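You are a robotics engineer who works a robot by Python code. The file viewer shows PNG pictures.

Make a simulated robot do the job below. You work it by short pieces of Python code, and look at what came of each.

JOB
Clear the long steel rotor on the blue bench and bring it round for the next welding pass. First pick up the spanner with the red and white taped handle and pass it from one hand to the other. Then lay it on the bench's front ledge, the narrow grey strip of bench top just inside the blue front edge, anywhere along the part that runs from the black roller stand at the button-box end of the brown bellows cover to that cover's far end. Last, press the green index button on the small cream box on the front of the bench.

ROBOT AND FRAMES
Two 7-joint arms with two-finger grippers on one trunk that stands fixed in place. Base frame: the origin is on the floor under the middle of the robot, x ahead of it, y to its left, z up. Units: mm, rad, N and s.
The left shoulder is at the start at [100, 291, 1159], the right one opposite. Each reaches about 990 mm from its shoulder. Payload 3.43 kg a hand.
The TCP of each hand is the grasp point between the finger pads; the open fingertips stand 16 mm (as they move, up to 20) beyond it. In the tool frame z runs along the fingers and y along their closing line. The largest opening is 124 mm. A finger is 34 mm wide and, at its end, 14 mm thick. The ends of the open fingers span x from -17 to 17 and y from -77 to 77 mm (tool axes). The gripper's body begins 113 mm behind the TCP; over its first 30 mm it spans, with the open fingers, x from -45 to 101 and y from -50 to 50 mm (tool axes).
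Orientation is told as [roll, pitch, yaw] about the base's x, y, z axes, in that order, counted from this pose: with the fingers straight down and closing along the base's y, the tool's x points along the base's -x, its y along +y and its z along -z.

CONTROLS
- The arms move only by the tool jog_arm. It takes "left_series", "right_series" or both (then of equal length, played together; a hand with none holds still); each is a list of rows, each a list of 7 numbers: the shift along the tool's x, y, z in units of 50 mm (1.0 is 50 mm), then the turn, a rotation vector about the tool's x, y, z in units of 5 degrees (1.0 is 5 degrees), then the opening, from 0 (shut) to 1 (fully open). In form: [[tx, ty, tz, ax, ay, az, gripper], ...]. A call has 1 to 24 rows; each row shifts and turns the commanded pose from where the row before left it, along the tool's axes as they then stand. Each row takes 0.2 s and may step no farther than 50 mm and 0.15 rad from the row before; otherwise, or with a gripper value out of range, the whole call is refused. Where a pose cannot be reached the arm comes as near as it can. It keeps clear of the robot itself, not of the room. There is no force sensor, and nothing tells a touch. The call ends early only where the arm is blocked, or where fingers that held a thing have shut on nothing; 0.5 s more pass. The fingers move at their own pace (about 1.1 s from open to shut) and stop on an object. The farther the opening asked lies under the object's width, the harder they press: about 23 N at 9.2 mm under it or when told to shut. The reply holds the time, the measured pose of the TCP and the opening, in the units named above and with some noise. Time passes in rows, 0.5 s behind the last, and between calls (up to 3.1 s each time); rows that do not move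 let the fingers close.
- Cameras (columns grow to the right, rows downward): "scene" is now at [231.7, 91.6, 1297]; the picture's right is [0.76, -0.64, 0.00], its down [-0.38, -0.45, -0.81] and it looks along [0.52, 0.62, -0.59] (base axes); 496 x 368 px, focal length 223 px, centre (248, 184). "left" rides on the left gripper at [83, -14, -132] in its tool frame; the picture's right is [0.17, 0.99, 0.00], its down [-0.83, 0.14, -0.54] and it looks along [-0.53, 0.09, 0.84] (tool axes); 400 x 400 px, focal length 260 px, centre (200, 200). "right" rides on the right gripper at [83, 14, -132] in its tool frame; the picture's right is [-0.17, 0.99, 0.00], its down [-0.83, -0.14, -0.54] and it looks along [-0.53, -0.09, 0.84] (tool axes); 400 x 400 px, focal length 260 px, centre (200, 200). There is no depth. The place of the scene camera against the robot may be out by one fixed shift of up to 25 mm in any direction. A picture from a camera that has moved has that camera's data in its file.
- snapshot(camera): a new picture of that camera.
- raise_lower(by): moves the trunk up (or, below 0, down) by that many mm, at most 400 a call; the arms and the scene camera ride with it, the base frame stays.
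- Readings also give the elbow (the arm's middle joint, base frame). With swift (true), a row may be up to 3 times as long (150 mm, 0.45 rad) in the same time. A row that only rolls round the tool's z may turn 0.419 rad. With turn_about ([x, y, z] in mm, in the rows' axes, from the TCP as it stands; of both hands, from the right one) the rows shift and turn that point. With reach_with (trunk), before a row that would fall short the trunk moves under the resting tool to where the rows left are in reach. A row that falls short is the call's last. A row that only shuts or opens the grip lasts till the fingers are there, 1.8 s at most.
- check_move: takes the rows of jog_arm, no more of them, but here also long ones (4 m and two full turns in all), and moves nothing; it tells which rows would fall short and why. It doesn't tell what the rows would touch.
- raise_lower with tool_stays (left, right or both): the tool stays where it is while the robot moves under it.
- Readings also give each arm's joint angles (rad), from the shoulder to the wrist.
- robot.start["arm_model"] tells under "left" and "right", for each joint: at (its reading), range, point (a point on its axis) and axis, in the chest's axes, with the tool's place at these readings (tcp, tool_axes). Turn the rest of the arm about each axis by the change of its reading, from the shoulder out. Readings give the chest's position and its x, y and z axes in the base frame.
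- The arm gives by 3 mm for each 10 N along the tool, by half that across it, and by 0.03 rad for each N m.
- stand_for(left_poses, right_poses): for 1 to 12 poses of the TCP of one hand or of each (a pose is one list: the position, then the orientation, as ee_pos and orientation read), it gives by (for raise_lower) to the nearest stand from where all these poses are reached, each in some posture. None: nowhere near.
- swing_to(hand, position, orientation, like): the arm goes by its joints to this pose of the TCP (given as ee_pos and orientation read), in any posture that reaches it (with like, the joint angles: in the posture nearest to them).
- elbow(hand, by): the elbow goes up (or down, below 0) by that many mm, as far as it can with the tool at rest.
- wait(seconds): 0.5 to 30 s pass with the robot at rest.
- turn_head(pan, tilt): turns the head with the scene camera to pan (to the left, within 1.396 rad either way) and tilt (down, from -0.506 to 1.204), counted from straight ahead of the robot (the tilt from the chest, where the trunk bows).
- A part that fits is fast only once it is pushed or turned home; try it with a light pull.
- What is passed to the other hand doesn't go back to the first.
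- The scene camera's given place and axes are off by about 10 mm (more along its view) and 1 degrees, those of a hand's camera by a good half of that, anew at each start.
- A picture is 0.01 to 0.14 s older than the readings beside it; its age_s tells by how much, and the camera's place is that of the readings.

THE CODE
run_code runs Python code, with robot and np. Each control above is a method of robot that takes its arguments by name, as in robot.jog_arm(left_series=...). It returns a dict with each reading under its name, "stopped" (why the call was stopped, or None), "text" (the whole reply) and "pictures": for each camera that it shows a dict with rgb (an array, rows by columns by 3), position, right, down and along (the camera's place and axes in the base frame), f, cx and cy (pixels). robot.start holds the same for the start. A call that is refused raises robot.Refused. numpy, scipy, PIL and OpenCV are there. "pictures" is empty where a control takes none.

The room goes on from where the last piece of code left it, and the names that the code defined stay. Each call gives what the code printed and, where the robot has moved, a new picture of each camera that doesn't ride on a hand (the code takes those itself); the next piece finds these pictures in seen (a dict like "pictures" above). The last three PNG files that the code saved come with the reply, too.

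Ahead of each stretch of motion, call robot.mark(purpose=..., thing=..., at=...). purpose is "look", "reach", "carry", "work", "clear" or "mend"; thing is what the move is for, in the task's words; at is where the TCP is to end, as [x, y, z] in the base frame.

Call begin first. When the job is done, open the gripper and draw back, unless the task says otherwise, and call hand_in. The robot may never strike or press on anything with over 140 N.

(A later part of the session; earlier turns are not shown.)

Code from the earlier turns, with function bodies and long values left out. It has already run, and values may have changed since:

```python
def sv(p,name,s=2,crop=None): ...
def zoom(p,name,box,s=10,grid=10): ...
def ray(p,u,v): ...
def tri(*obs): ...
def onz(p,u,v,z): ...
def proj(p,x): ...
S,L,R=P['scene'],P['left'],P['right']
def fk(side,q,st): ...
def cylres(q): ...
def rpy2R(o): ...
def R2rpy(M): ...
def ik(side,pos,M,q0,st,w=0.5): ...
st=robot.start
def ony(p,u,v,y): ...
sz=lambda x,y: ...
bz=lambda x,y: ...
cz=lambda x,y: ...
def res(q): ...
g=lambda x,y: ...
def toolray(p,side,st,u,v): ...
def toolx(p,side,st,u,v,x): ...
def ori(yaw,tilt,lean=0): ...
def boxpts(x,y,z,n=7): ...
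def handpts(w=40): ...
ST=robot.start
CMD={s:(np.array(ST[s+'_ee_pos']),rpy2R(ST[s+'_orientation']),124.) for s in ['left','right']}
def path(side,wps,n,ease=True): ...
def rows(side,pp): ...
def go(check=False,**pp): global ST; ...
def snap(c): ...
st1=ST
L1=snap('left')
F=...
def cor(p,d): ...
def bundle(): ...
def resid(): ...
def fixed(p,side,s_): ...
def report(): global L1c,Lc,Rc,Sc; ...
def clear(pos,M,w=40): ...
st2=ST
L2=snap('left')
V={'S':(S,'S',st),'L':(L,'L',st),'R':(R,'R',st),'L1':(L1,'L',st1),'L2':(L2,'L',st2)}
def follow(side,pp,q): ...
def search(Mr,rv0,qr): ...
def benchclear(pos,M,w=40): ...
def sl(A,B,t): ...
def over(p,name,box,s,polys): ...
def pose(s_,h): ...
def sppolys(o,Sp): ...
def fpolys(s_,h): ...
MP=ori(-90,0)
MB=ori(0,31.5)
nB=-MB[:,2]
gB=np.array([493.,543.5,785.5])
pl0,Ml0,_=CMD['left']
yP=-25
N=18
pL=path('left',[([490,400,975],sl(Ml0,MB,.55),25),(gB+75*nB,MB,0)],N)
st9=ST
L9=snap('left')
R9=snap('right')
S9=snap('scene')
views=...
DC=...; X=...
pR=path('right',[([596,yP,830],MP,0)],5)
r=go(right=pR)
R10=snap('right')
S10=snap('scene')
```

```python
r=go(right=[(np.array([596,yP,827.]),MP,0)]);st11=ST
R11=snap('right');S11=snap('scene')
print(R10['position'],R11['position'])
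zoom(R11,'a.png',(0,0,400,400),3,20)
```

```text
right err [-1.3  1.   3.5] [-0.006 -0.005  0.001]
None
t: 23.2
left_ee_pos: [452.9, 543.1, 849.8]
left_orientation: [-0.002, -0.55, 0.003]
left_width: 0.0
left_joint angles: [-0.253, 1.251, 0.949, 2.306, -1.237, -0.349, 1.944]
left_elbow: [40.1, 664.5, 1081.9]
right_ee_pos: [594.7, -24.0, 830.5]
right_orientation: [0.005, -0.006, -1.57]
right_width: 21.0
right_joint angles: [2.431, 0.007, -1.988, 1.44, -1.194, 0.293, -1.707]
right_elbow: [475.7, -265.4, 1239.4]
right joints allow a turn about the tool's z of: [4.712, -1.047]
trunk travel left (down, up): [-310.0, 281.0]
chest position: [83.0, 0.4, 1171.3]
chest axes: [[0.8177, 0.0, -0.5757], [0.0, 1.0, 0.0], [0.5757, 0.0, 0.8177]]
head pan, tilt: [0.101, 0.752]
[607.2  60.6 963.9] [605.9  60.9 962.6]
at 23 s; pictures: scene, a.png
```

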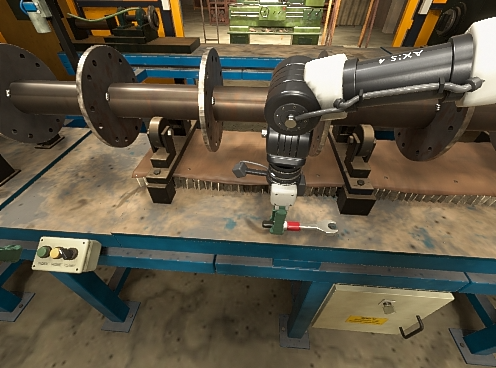

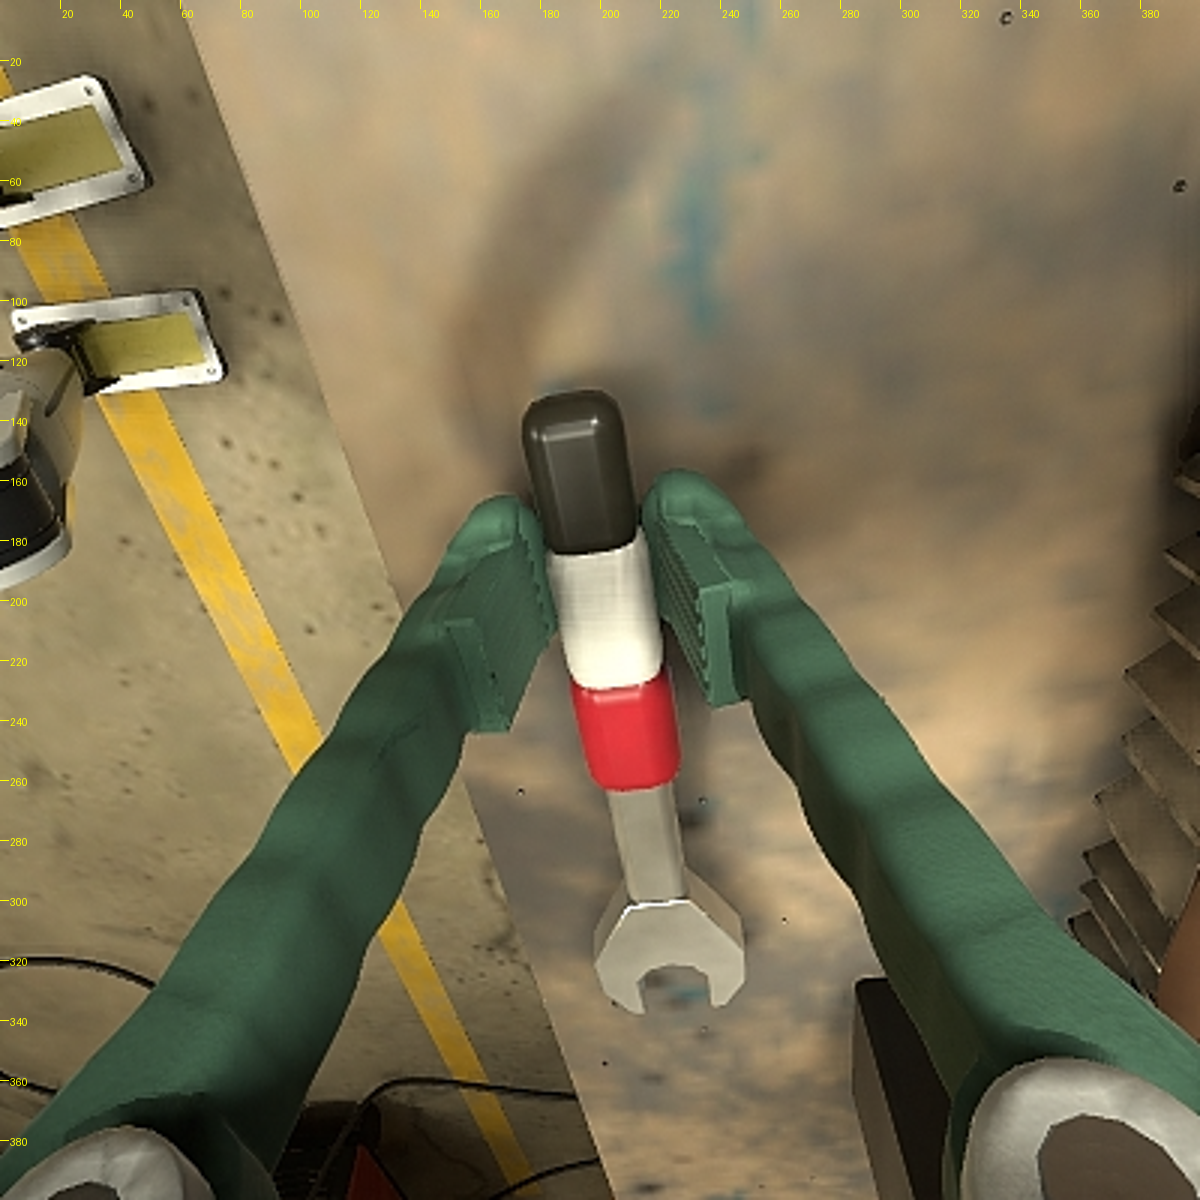

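```python
c0=CMD['right']
first=[(np.array([596,yP,829.5]),MP,45),(np.array([596,yP,829.5]),MP,45)]
CMD['right']=first[-1];rest=path('right',[([593,yP,872],MP,55),([520,-70,950],MP,80)],7);CMD['right']=c0
r=go(True,right=first+rest)
assert 'every row is in reach' in r['text']
robot.mark(purpose='clear',thing='spanner on the front ledge',at=[520,-70,950])
r=go(right=first+rest);st12=ST
R12=snap('right');S12=snap('scene');L12=snap('left')
zoom(R12,'a.png',(0,0,400,400),3,20);zoom(S12,'b.png',(0,0,496,368),3,20)
p,M=pose(st12,'left');L12c=cor(fixed(L12,'left',st12),DC['L'])
over(L12c,'c.png',(120,100,260,250),8,[([p+M@[0,0,z] for z in (0,19,73)],(255,0,255)),([X['green']+M@[12*np.cos(a),12*np.sin(a),0] for a in np.linspace(0,6.283,13)],(0,255,255))])
print(M.T@(X['green']-p))
```

```text
right_series max step 35.6 0.0
every row is in reach
right err [0.3 0.8 1.6] [ 0.001  0.001 -0.   ]
None
t: 25.4
left_ee_pos: [454.1, 542.7, 849.4]
left_orientation: [-0.002, -0.55, 0.003]
left_width: 0.0
left_joint angles: [-0.253, 1.251, 0.951, 2.307, -1.239, -0.347, 1.944]
left_elbow: [39.2, 664.3, 1082.2]
right_ee_pos: [520.3, -69.2, 951.6]
right_orientation: [-0.001, 0.001, -1.571]
right_width: 78.6
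right_joint angles: [2.662, 0.206, -1.831, 1.843, -1.29, 0.407, -1.508]
right_elbow: [443.8, -339.8, 1325.9]
right joints allow a turn about the tool's z of: [4.538, -1.571]
trunk travel left (down, up): [-310.0, 281.0]
chest position: [84.0, 0.4, 1170.8]
chest axes: [[0.817, 0.0, -0.5766], [0.0, 1.0, 0.0], [0.5766, 0.0, 0.817]]
head pan, tilt: [0.101, 0.752]
[-1.322  0.005 71.818]
at 25 s; pictures: scene, a.png, b.png, c.png
```

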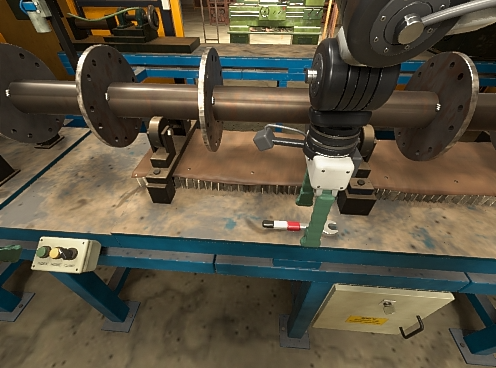

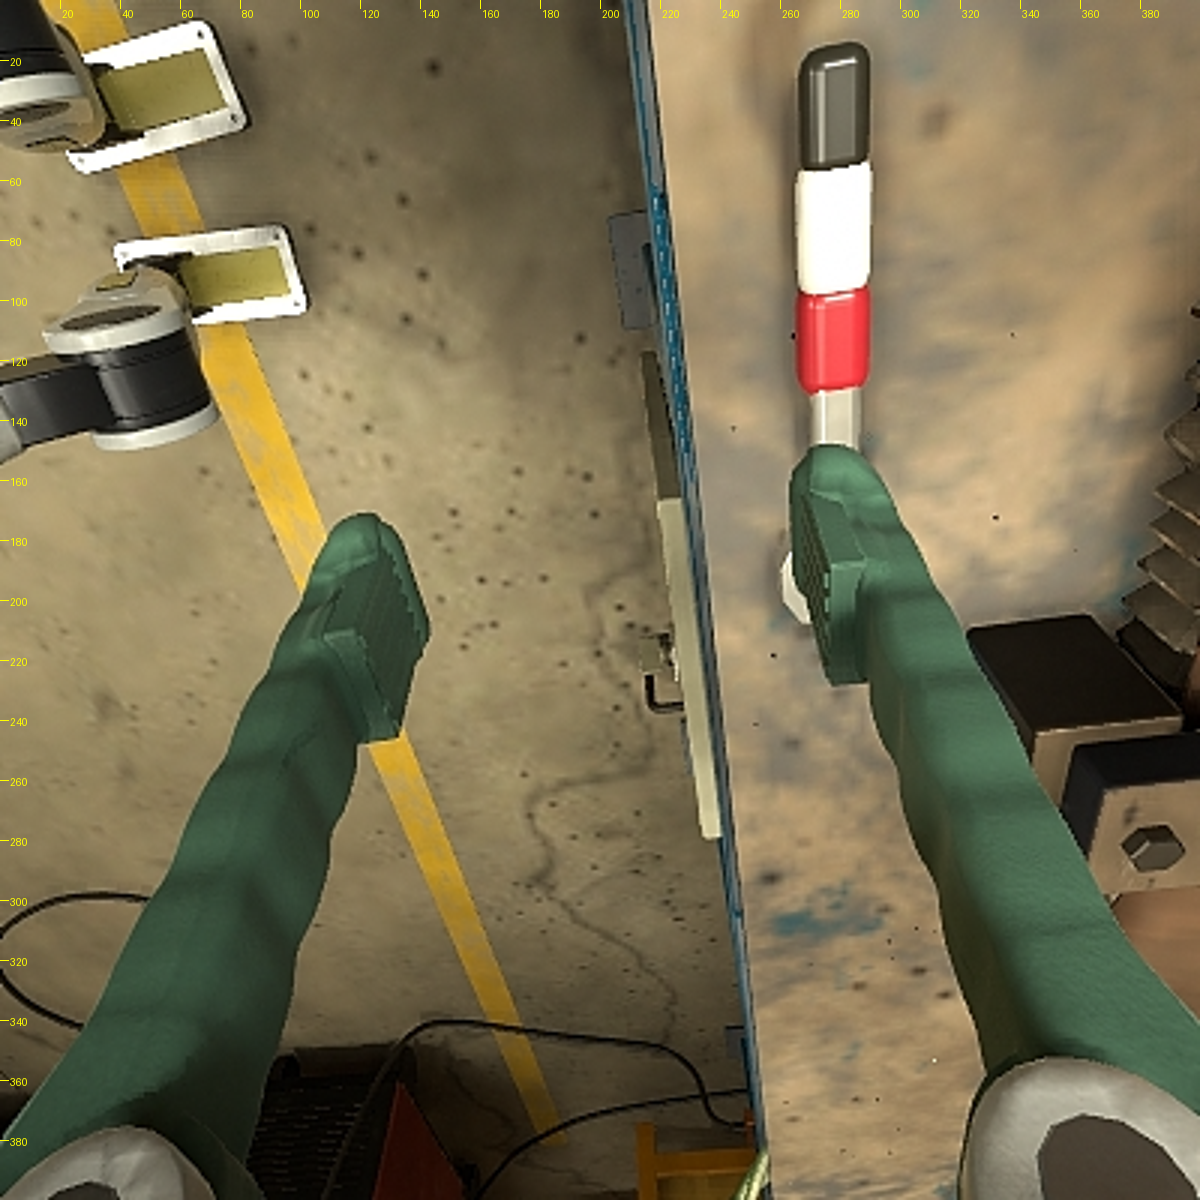

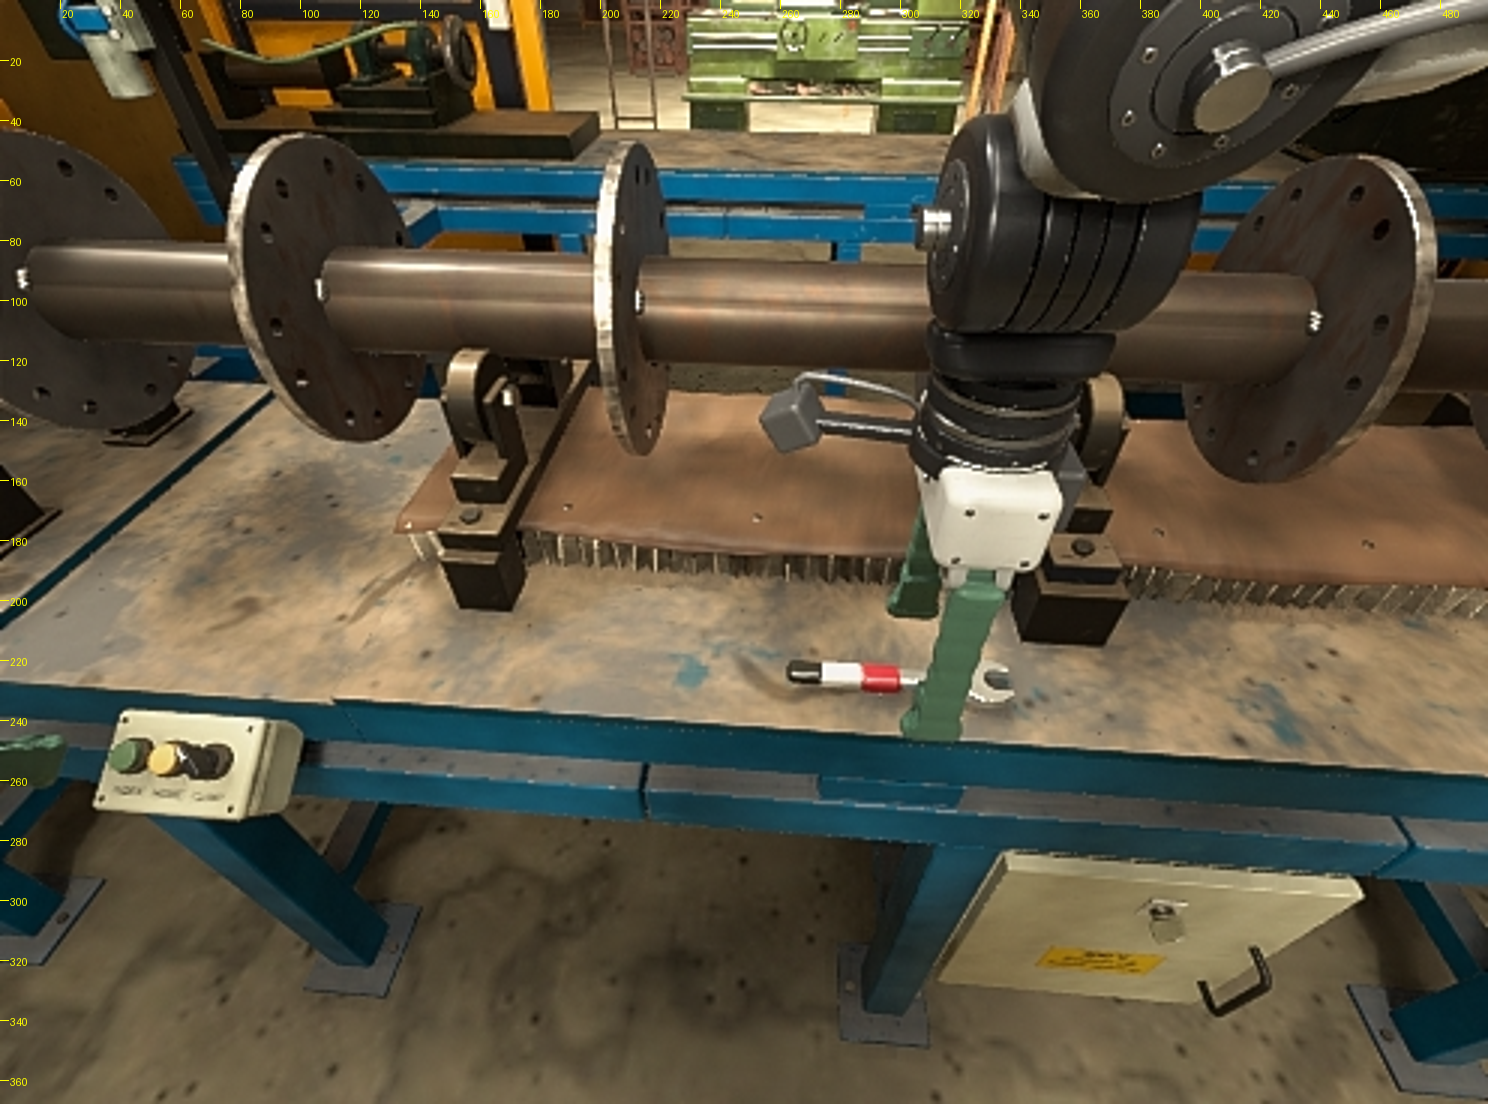

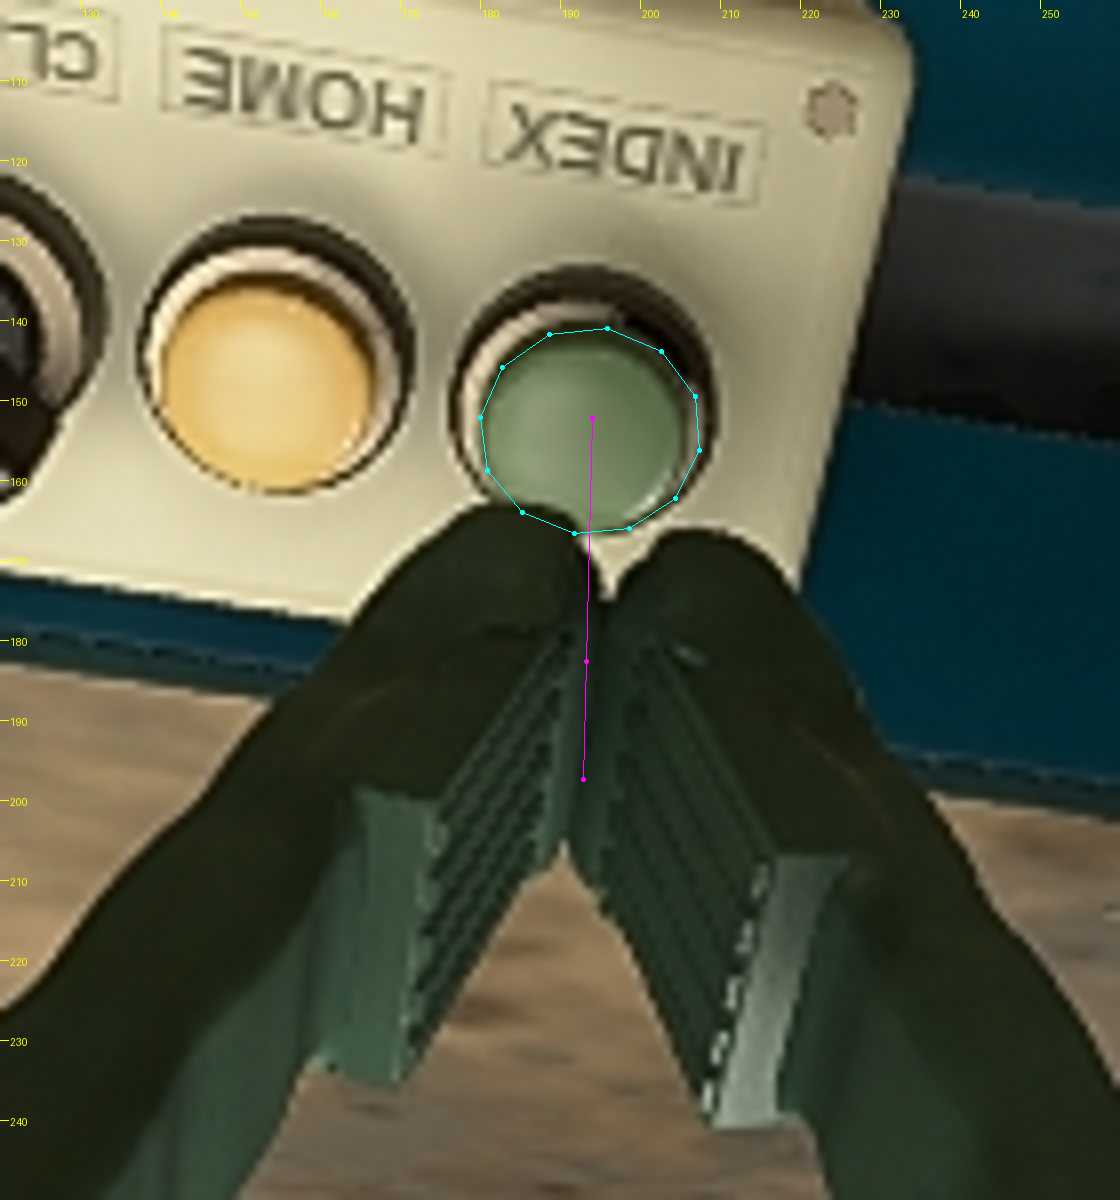

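```python
p0=CMD['left'][0]
pe=p0+MB@[-1.5,0,62]
robot.mark(purpose='work',thing='green index button',at=pe.round().tolist())
pL=[(p0+MB@[-1.5*min(1,z/40),0,z],MB,0) for z in (12,30,45,53,58,62)]
r=go(left=pL);st13=ST
print(MB.T@(np.array(ST['left_ee_pos'])-p0))
L13=snap('left');S13=snap('scene')
zoom(L13,'a.png',(0,0,400,400),3,20);zoom(S13,'b.png',(0,215,110,285),10,10);zoom(S13,'c.png',(0,30,250,170),5,20)
```

```text
left err [-0.6  0.4  3.3] [-0.002 -0.004  0.001]
None
t: 27.0
left_ee_pos: [486.9, 543.9, 800.7]
left_orientation: [-0.002, -0.554, 0.002]
left_width: 0.0
left_joint angles: [-0.251, 1.361, 0.696, 2.182, -0.96, -0.417, 1.855]
left_elbow: [70.8, 672.6, 1099.8]
right_ee_pos: [517.8, -69.5, 952.5]
right_orientation: [-0.002, -0.001, -1.571]
right_width: 78.6
right_joint angles: [2.66, 0.204, -1.831, 1.838, -1.292, 0.41, -1.511]
right_elbow: [446.2, -337.0, 1328.1]
left joints allow a turn about the tool's z of: [4.887, -1.047]
trunk travel left (down, up): [-310.0, 281.0]
chest position: [83.1, -0.1, 1170.8]
chest axes: [[0.8178, 0.0003, -0.5756], [0.0, 1.0, 0.0005], [0.5756, -0.0004, 0.8178]]
head pan, tilt: [0.101, 0.752]
[-2.741  0.4   58.853]
at 27 s; pictures: scene, a.png, b.png, c.png
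```

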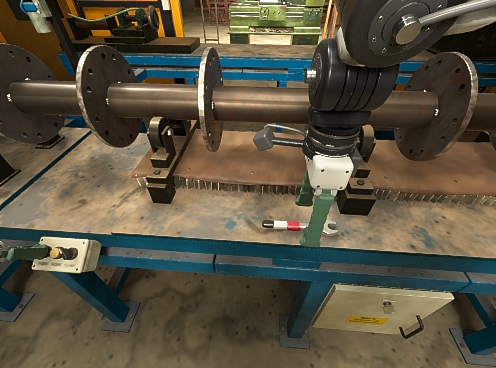

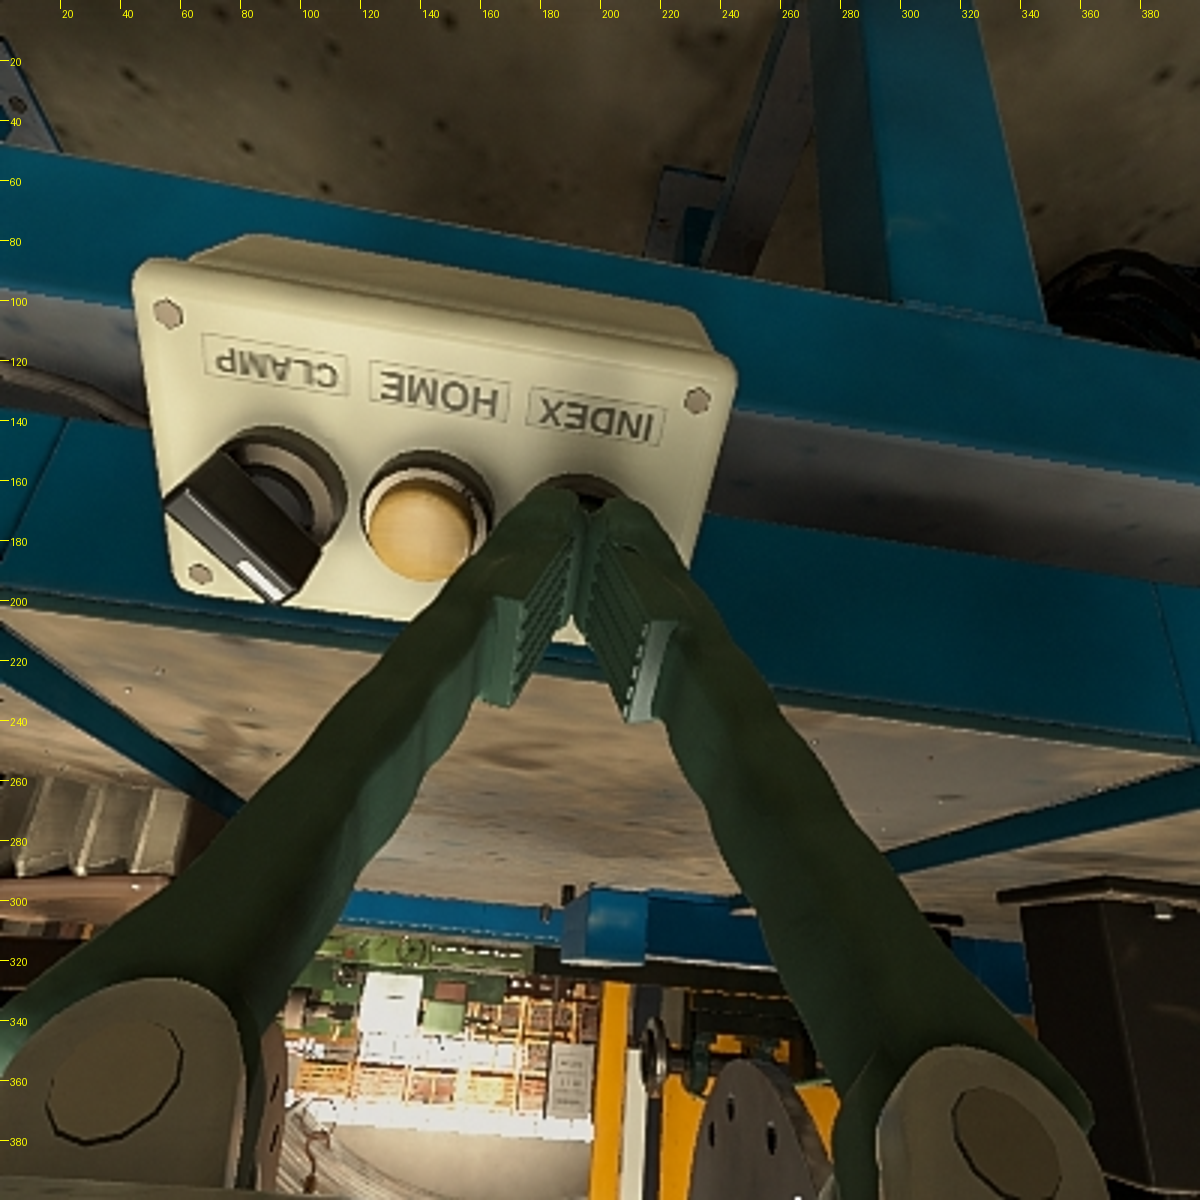

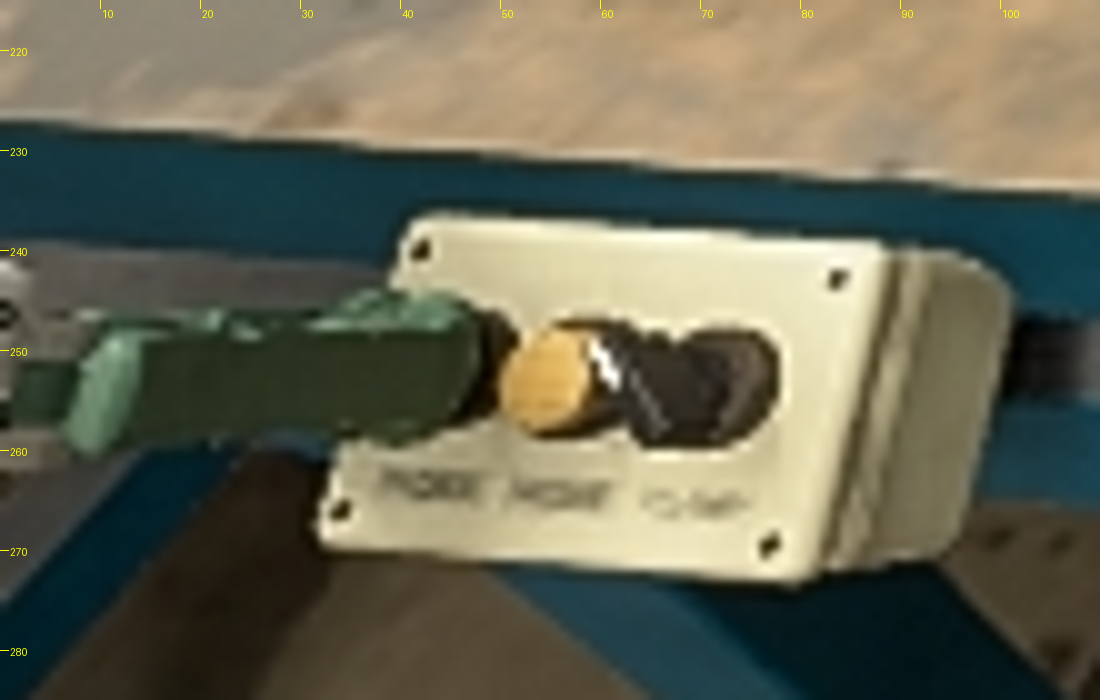

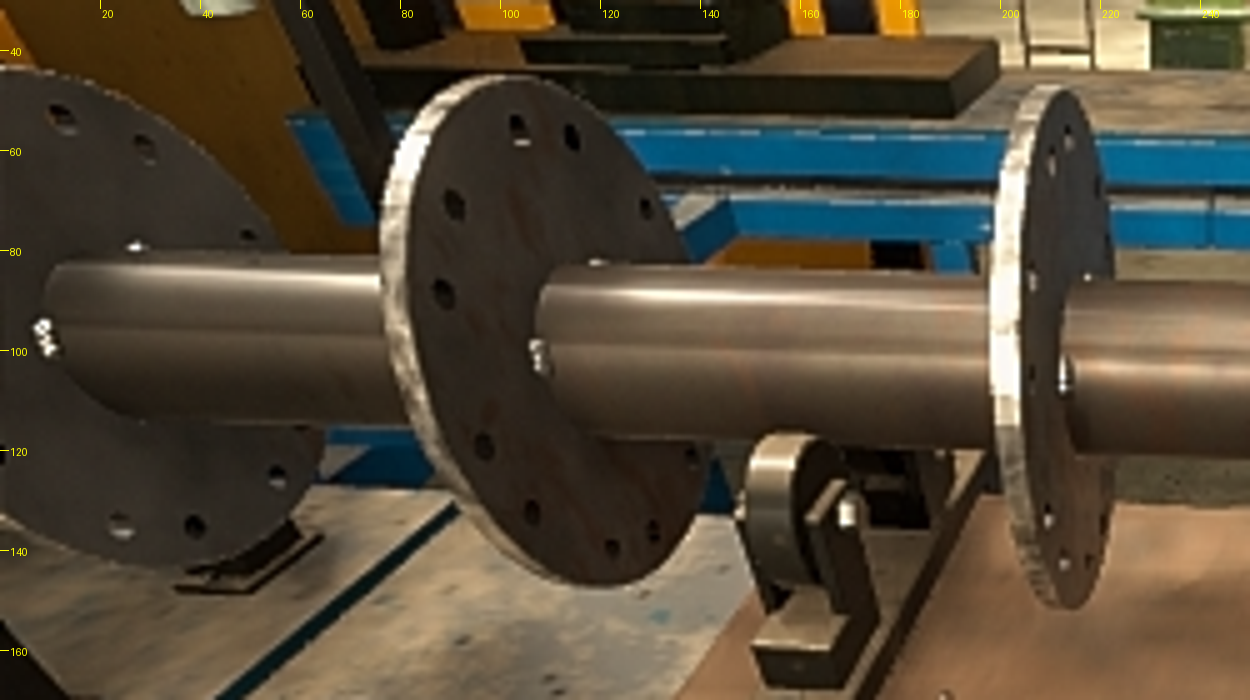

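```python
pe=CMD['left'][0]
pL=[(pe+z*nB+np.array([0,0,u]),MB,w) for z,u,w in [(10,0,0),(32,0,0),(56,5,0),(70,22,40),(76,40,70),(78,48,80)]]
r=go(True,left=pL)
assert 'every row is in reach' in r['text']
robot.mark(purpose='clear',thing='green index button',at=pL[-1][0].round().tolist())
r=go(left=pL);S14=snap('scene')
robot.wait(seconds=1.0);S15=snap('scene');L15=snap('left')
zoom(S14,'a.png',(0,30,250,170),5,20);zoom(S15,'b.png',(0,0,496,368),3,20);zoom(L15,'c.png',(0,0,400,400),2,20)
f_=lambda a,b:np.abs(a['rgb'][45:145,0:140].astype(float)-b['rgb'][45:145,0:140]).mean()
print(f_(S12,S13),f_(S13,S14),f_(S14,S15))
```

```text
left_series max step 29.8 0.0
every row is in reach
left err [ 1.5  1.9 -1.1] [-0.002 -0.003 -0.001]
None
t: 30.6
left_ee_pos: [448.2, 545.4, 910.8]
left_orientation: [-0.002, -0.553, 0.0]
left_width: 80.2
left_joint angles: [-0.391, 1.302, 1.274, 2.358, -1.37, -0.201, 2.068]
left_elbow: [46.4, 674.0, 1114.3]
right_ee_pos: [518.4, -70.1, 950.7]
right_orientation: [-0.004, -0.001, -1.57]
right_width: 78.6
right_joint angles: [2.66, 0.204, -1.833, 1.84, -1.29, 0.408, -1.51]
right_elbow: [444.4, -338.3, 1327.5]
left joints allow a turn about the tool's z of: [5.061, -0.873]
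trunk travel left (down, up): [-310.0, 281.0]
chest position: [84.1, 0.5, 1171.8]
chest axes: [[0.8173, 0.0, -0.5762], [0.0, 1.0, 0.0], [0.5762, 0.0, 0.8173]]
head pan, tilt: [0.101, 0.752]
6.45697619047619 6.136357142857143 1.0502619047619048
at 32 s; pictures: scene, a.png, b.png, c.png
```

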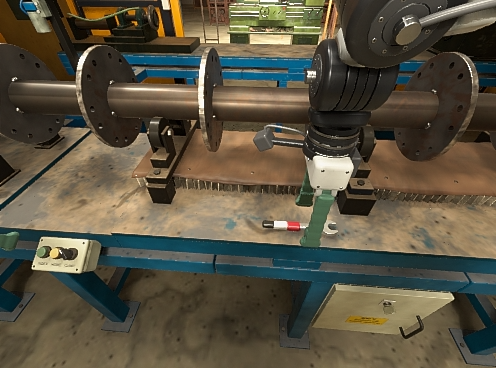

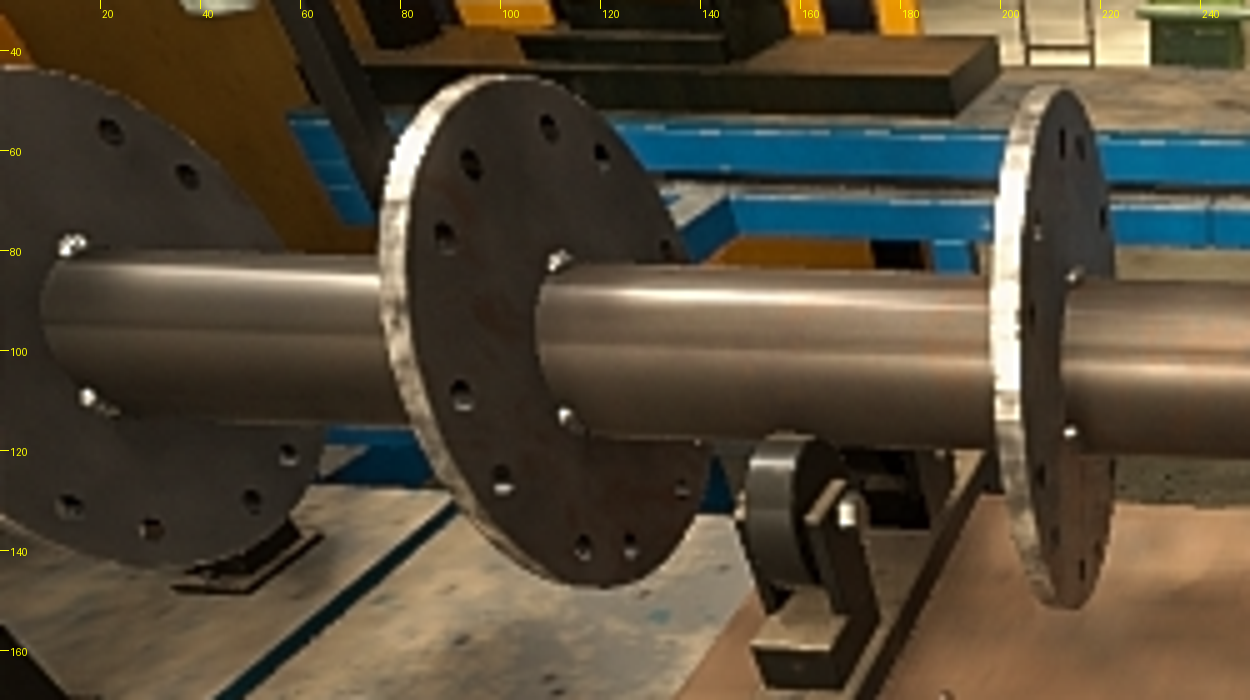

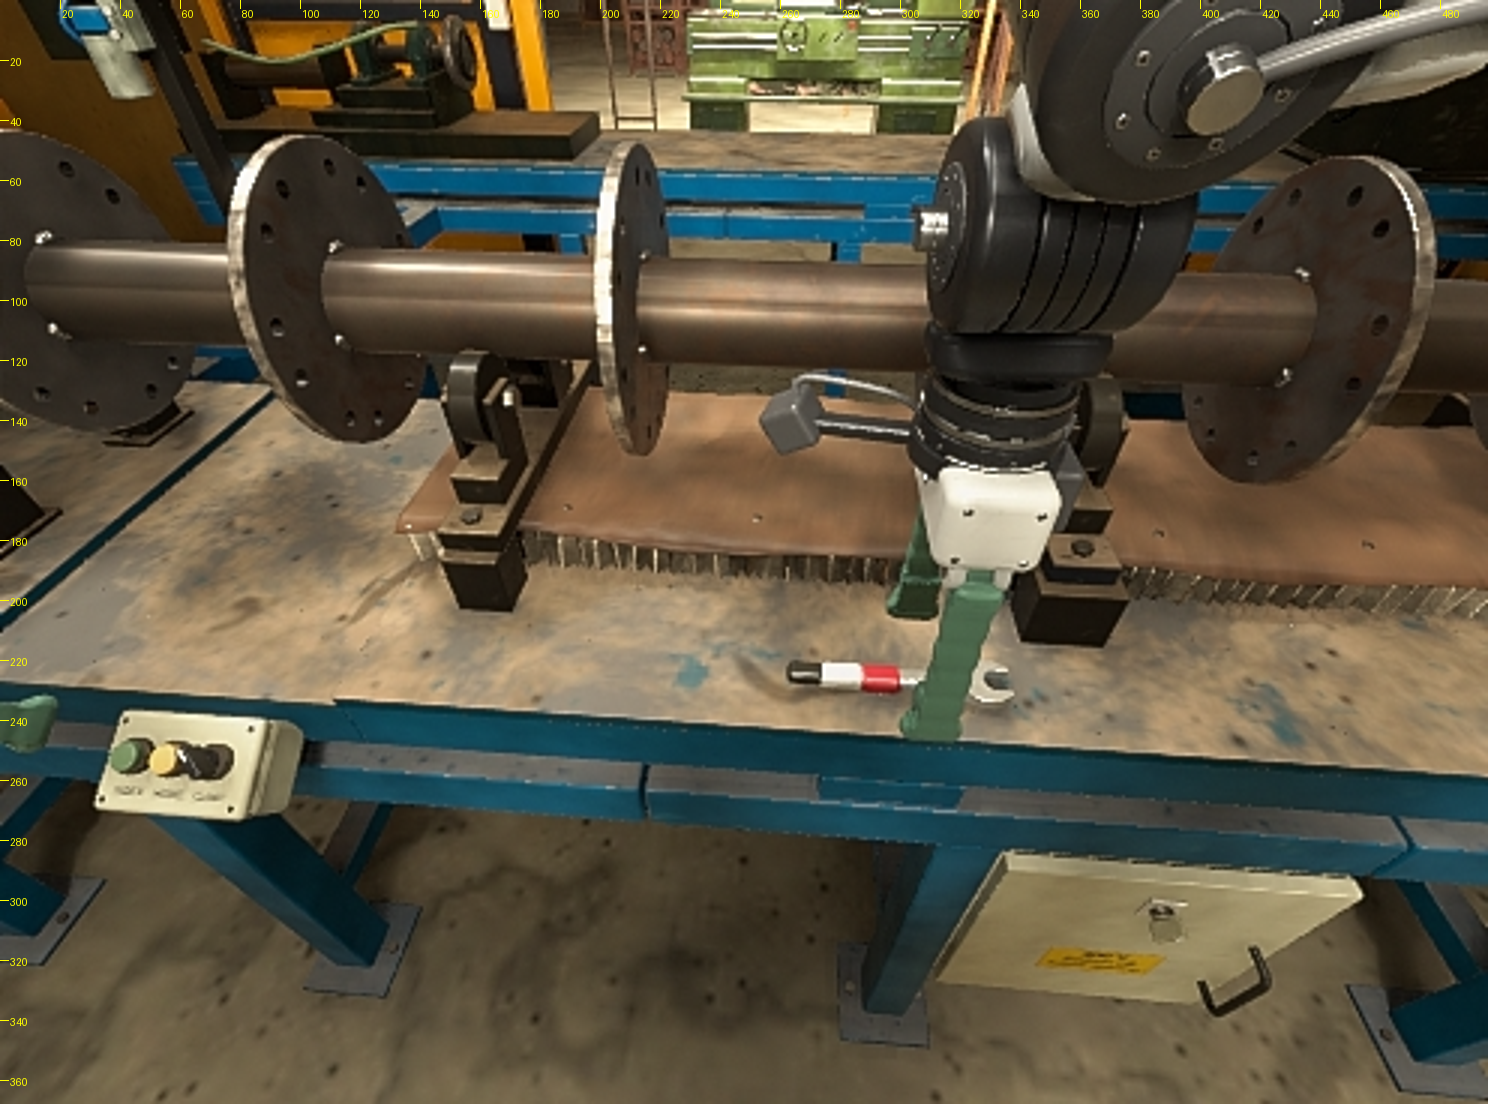

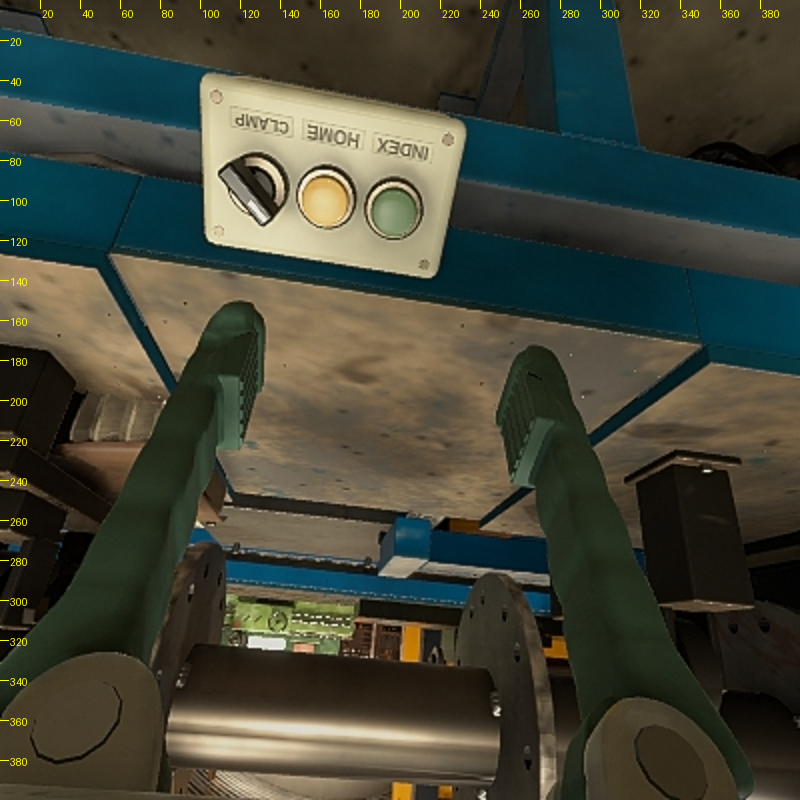

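Request:
hand_in()

```text
Handed in.
```

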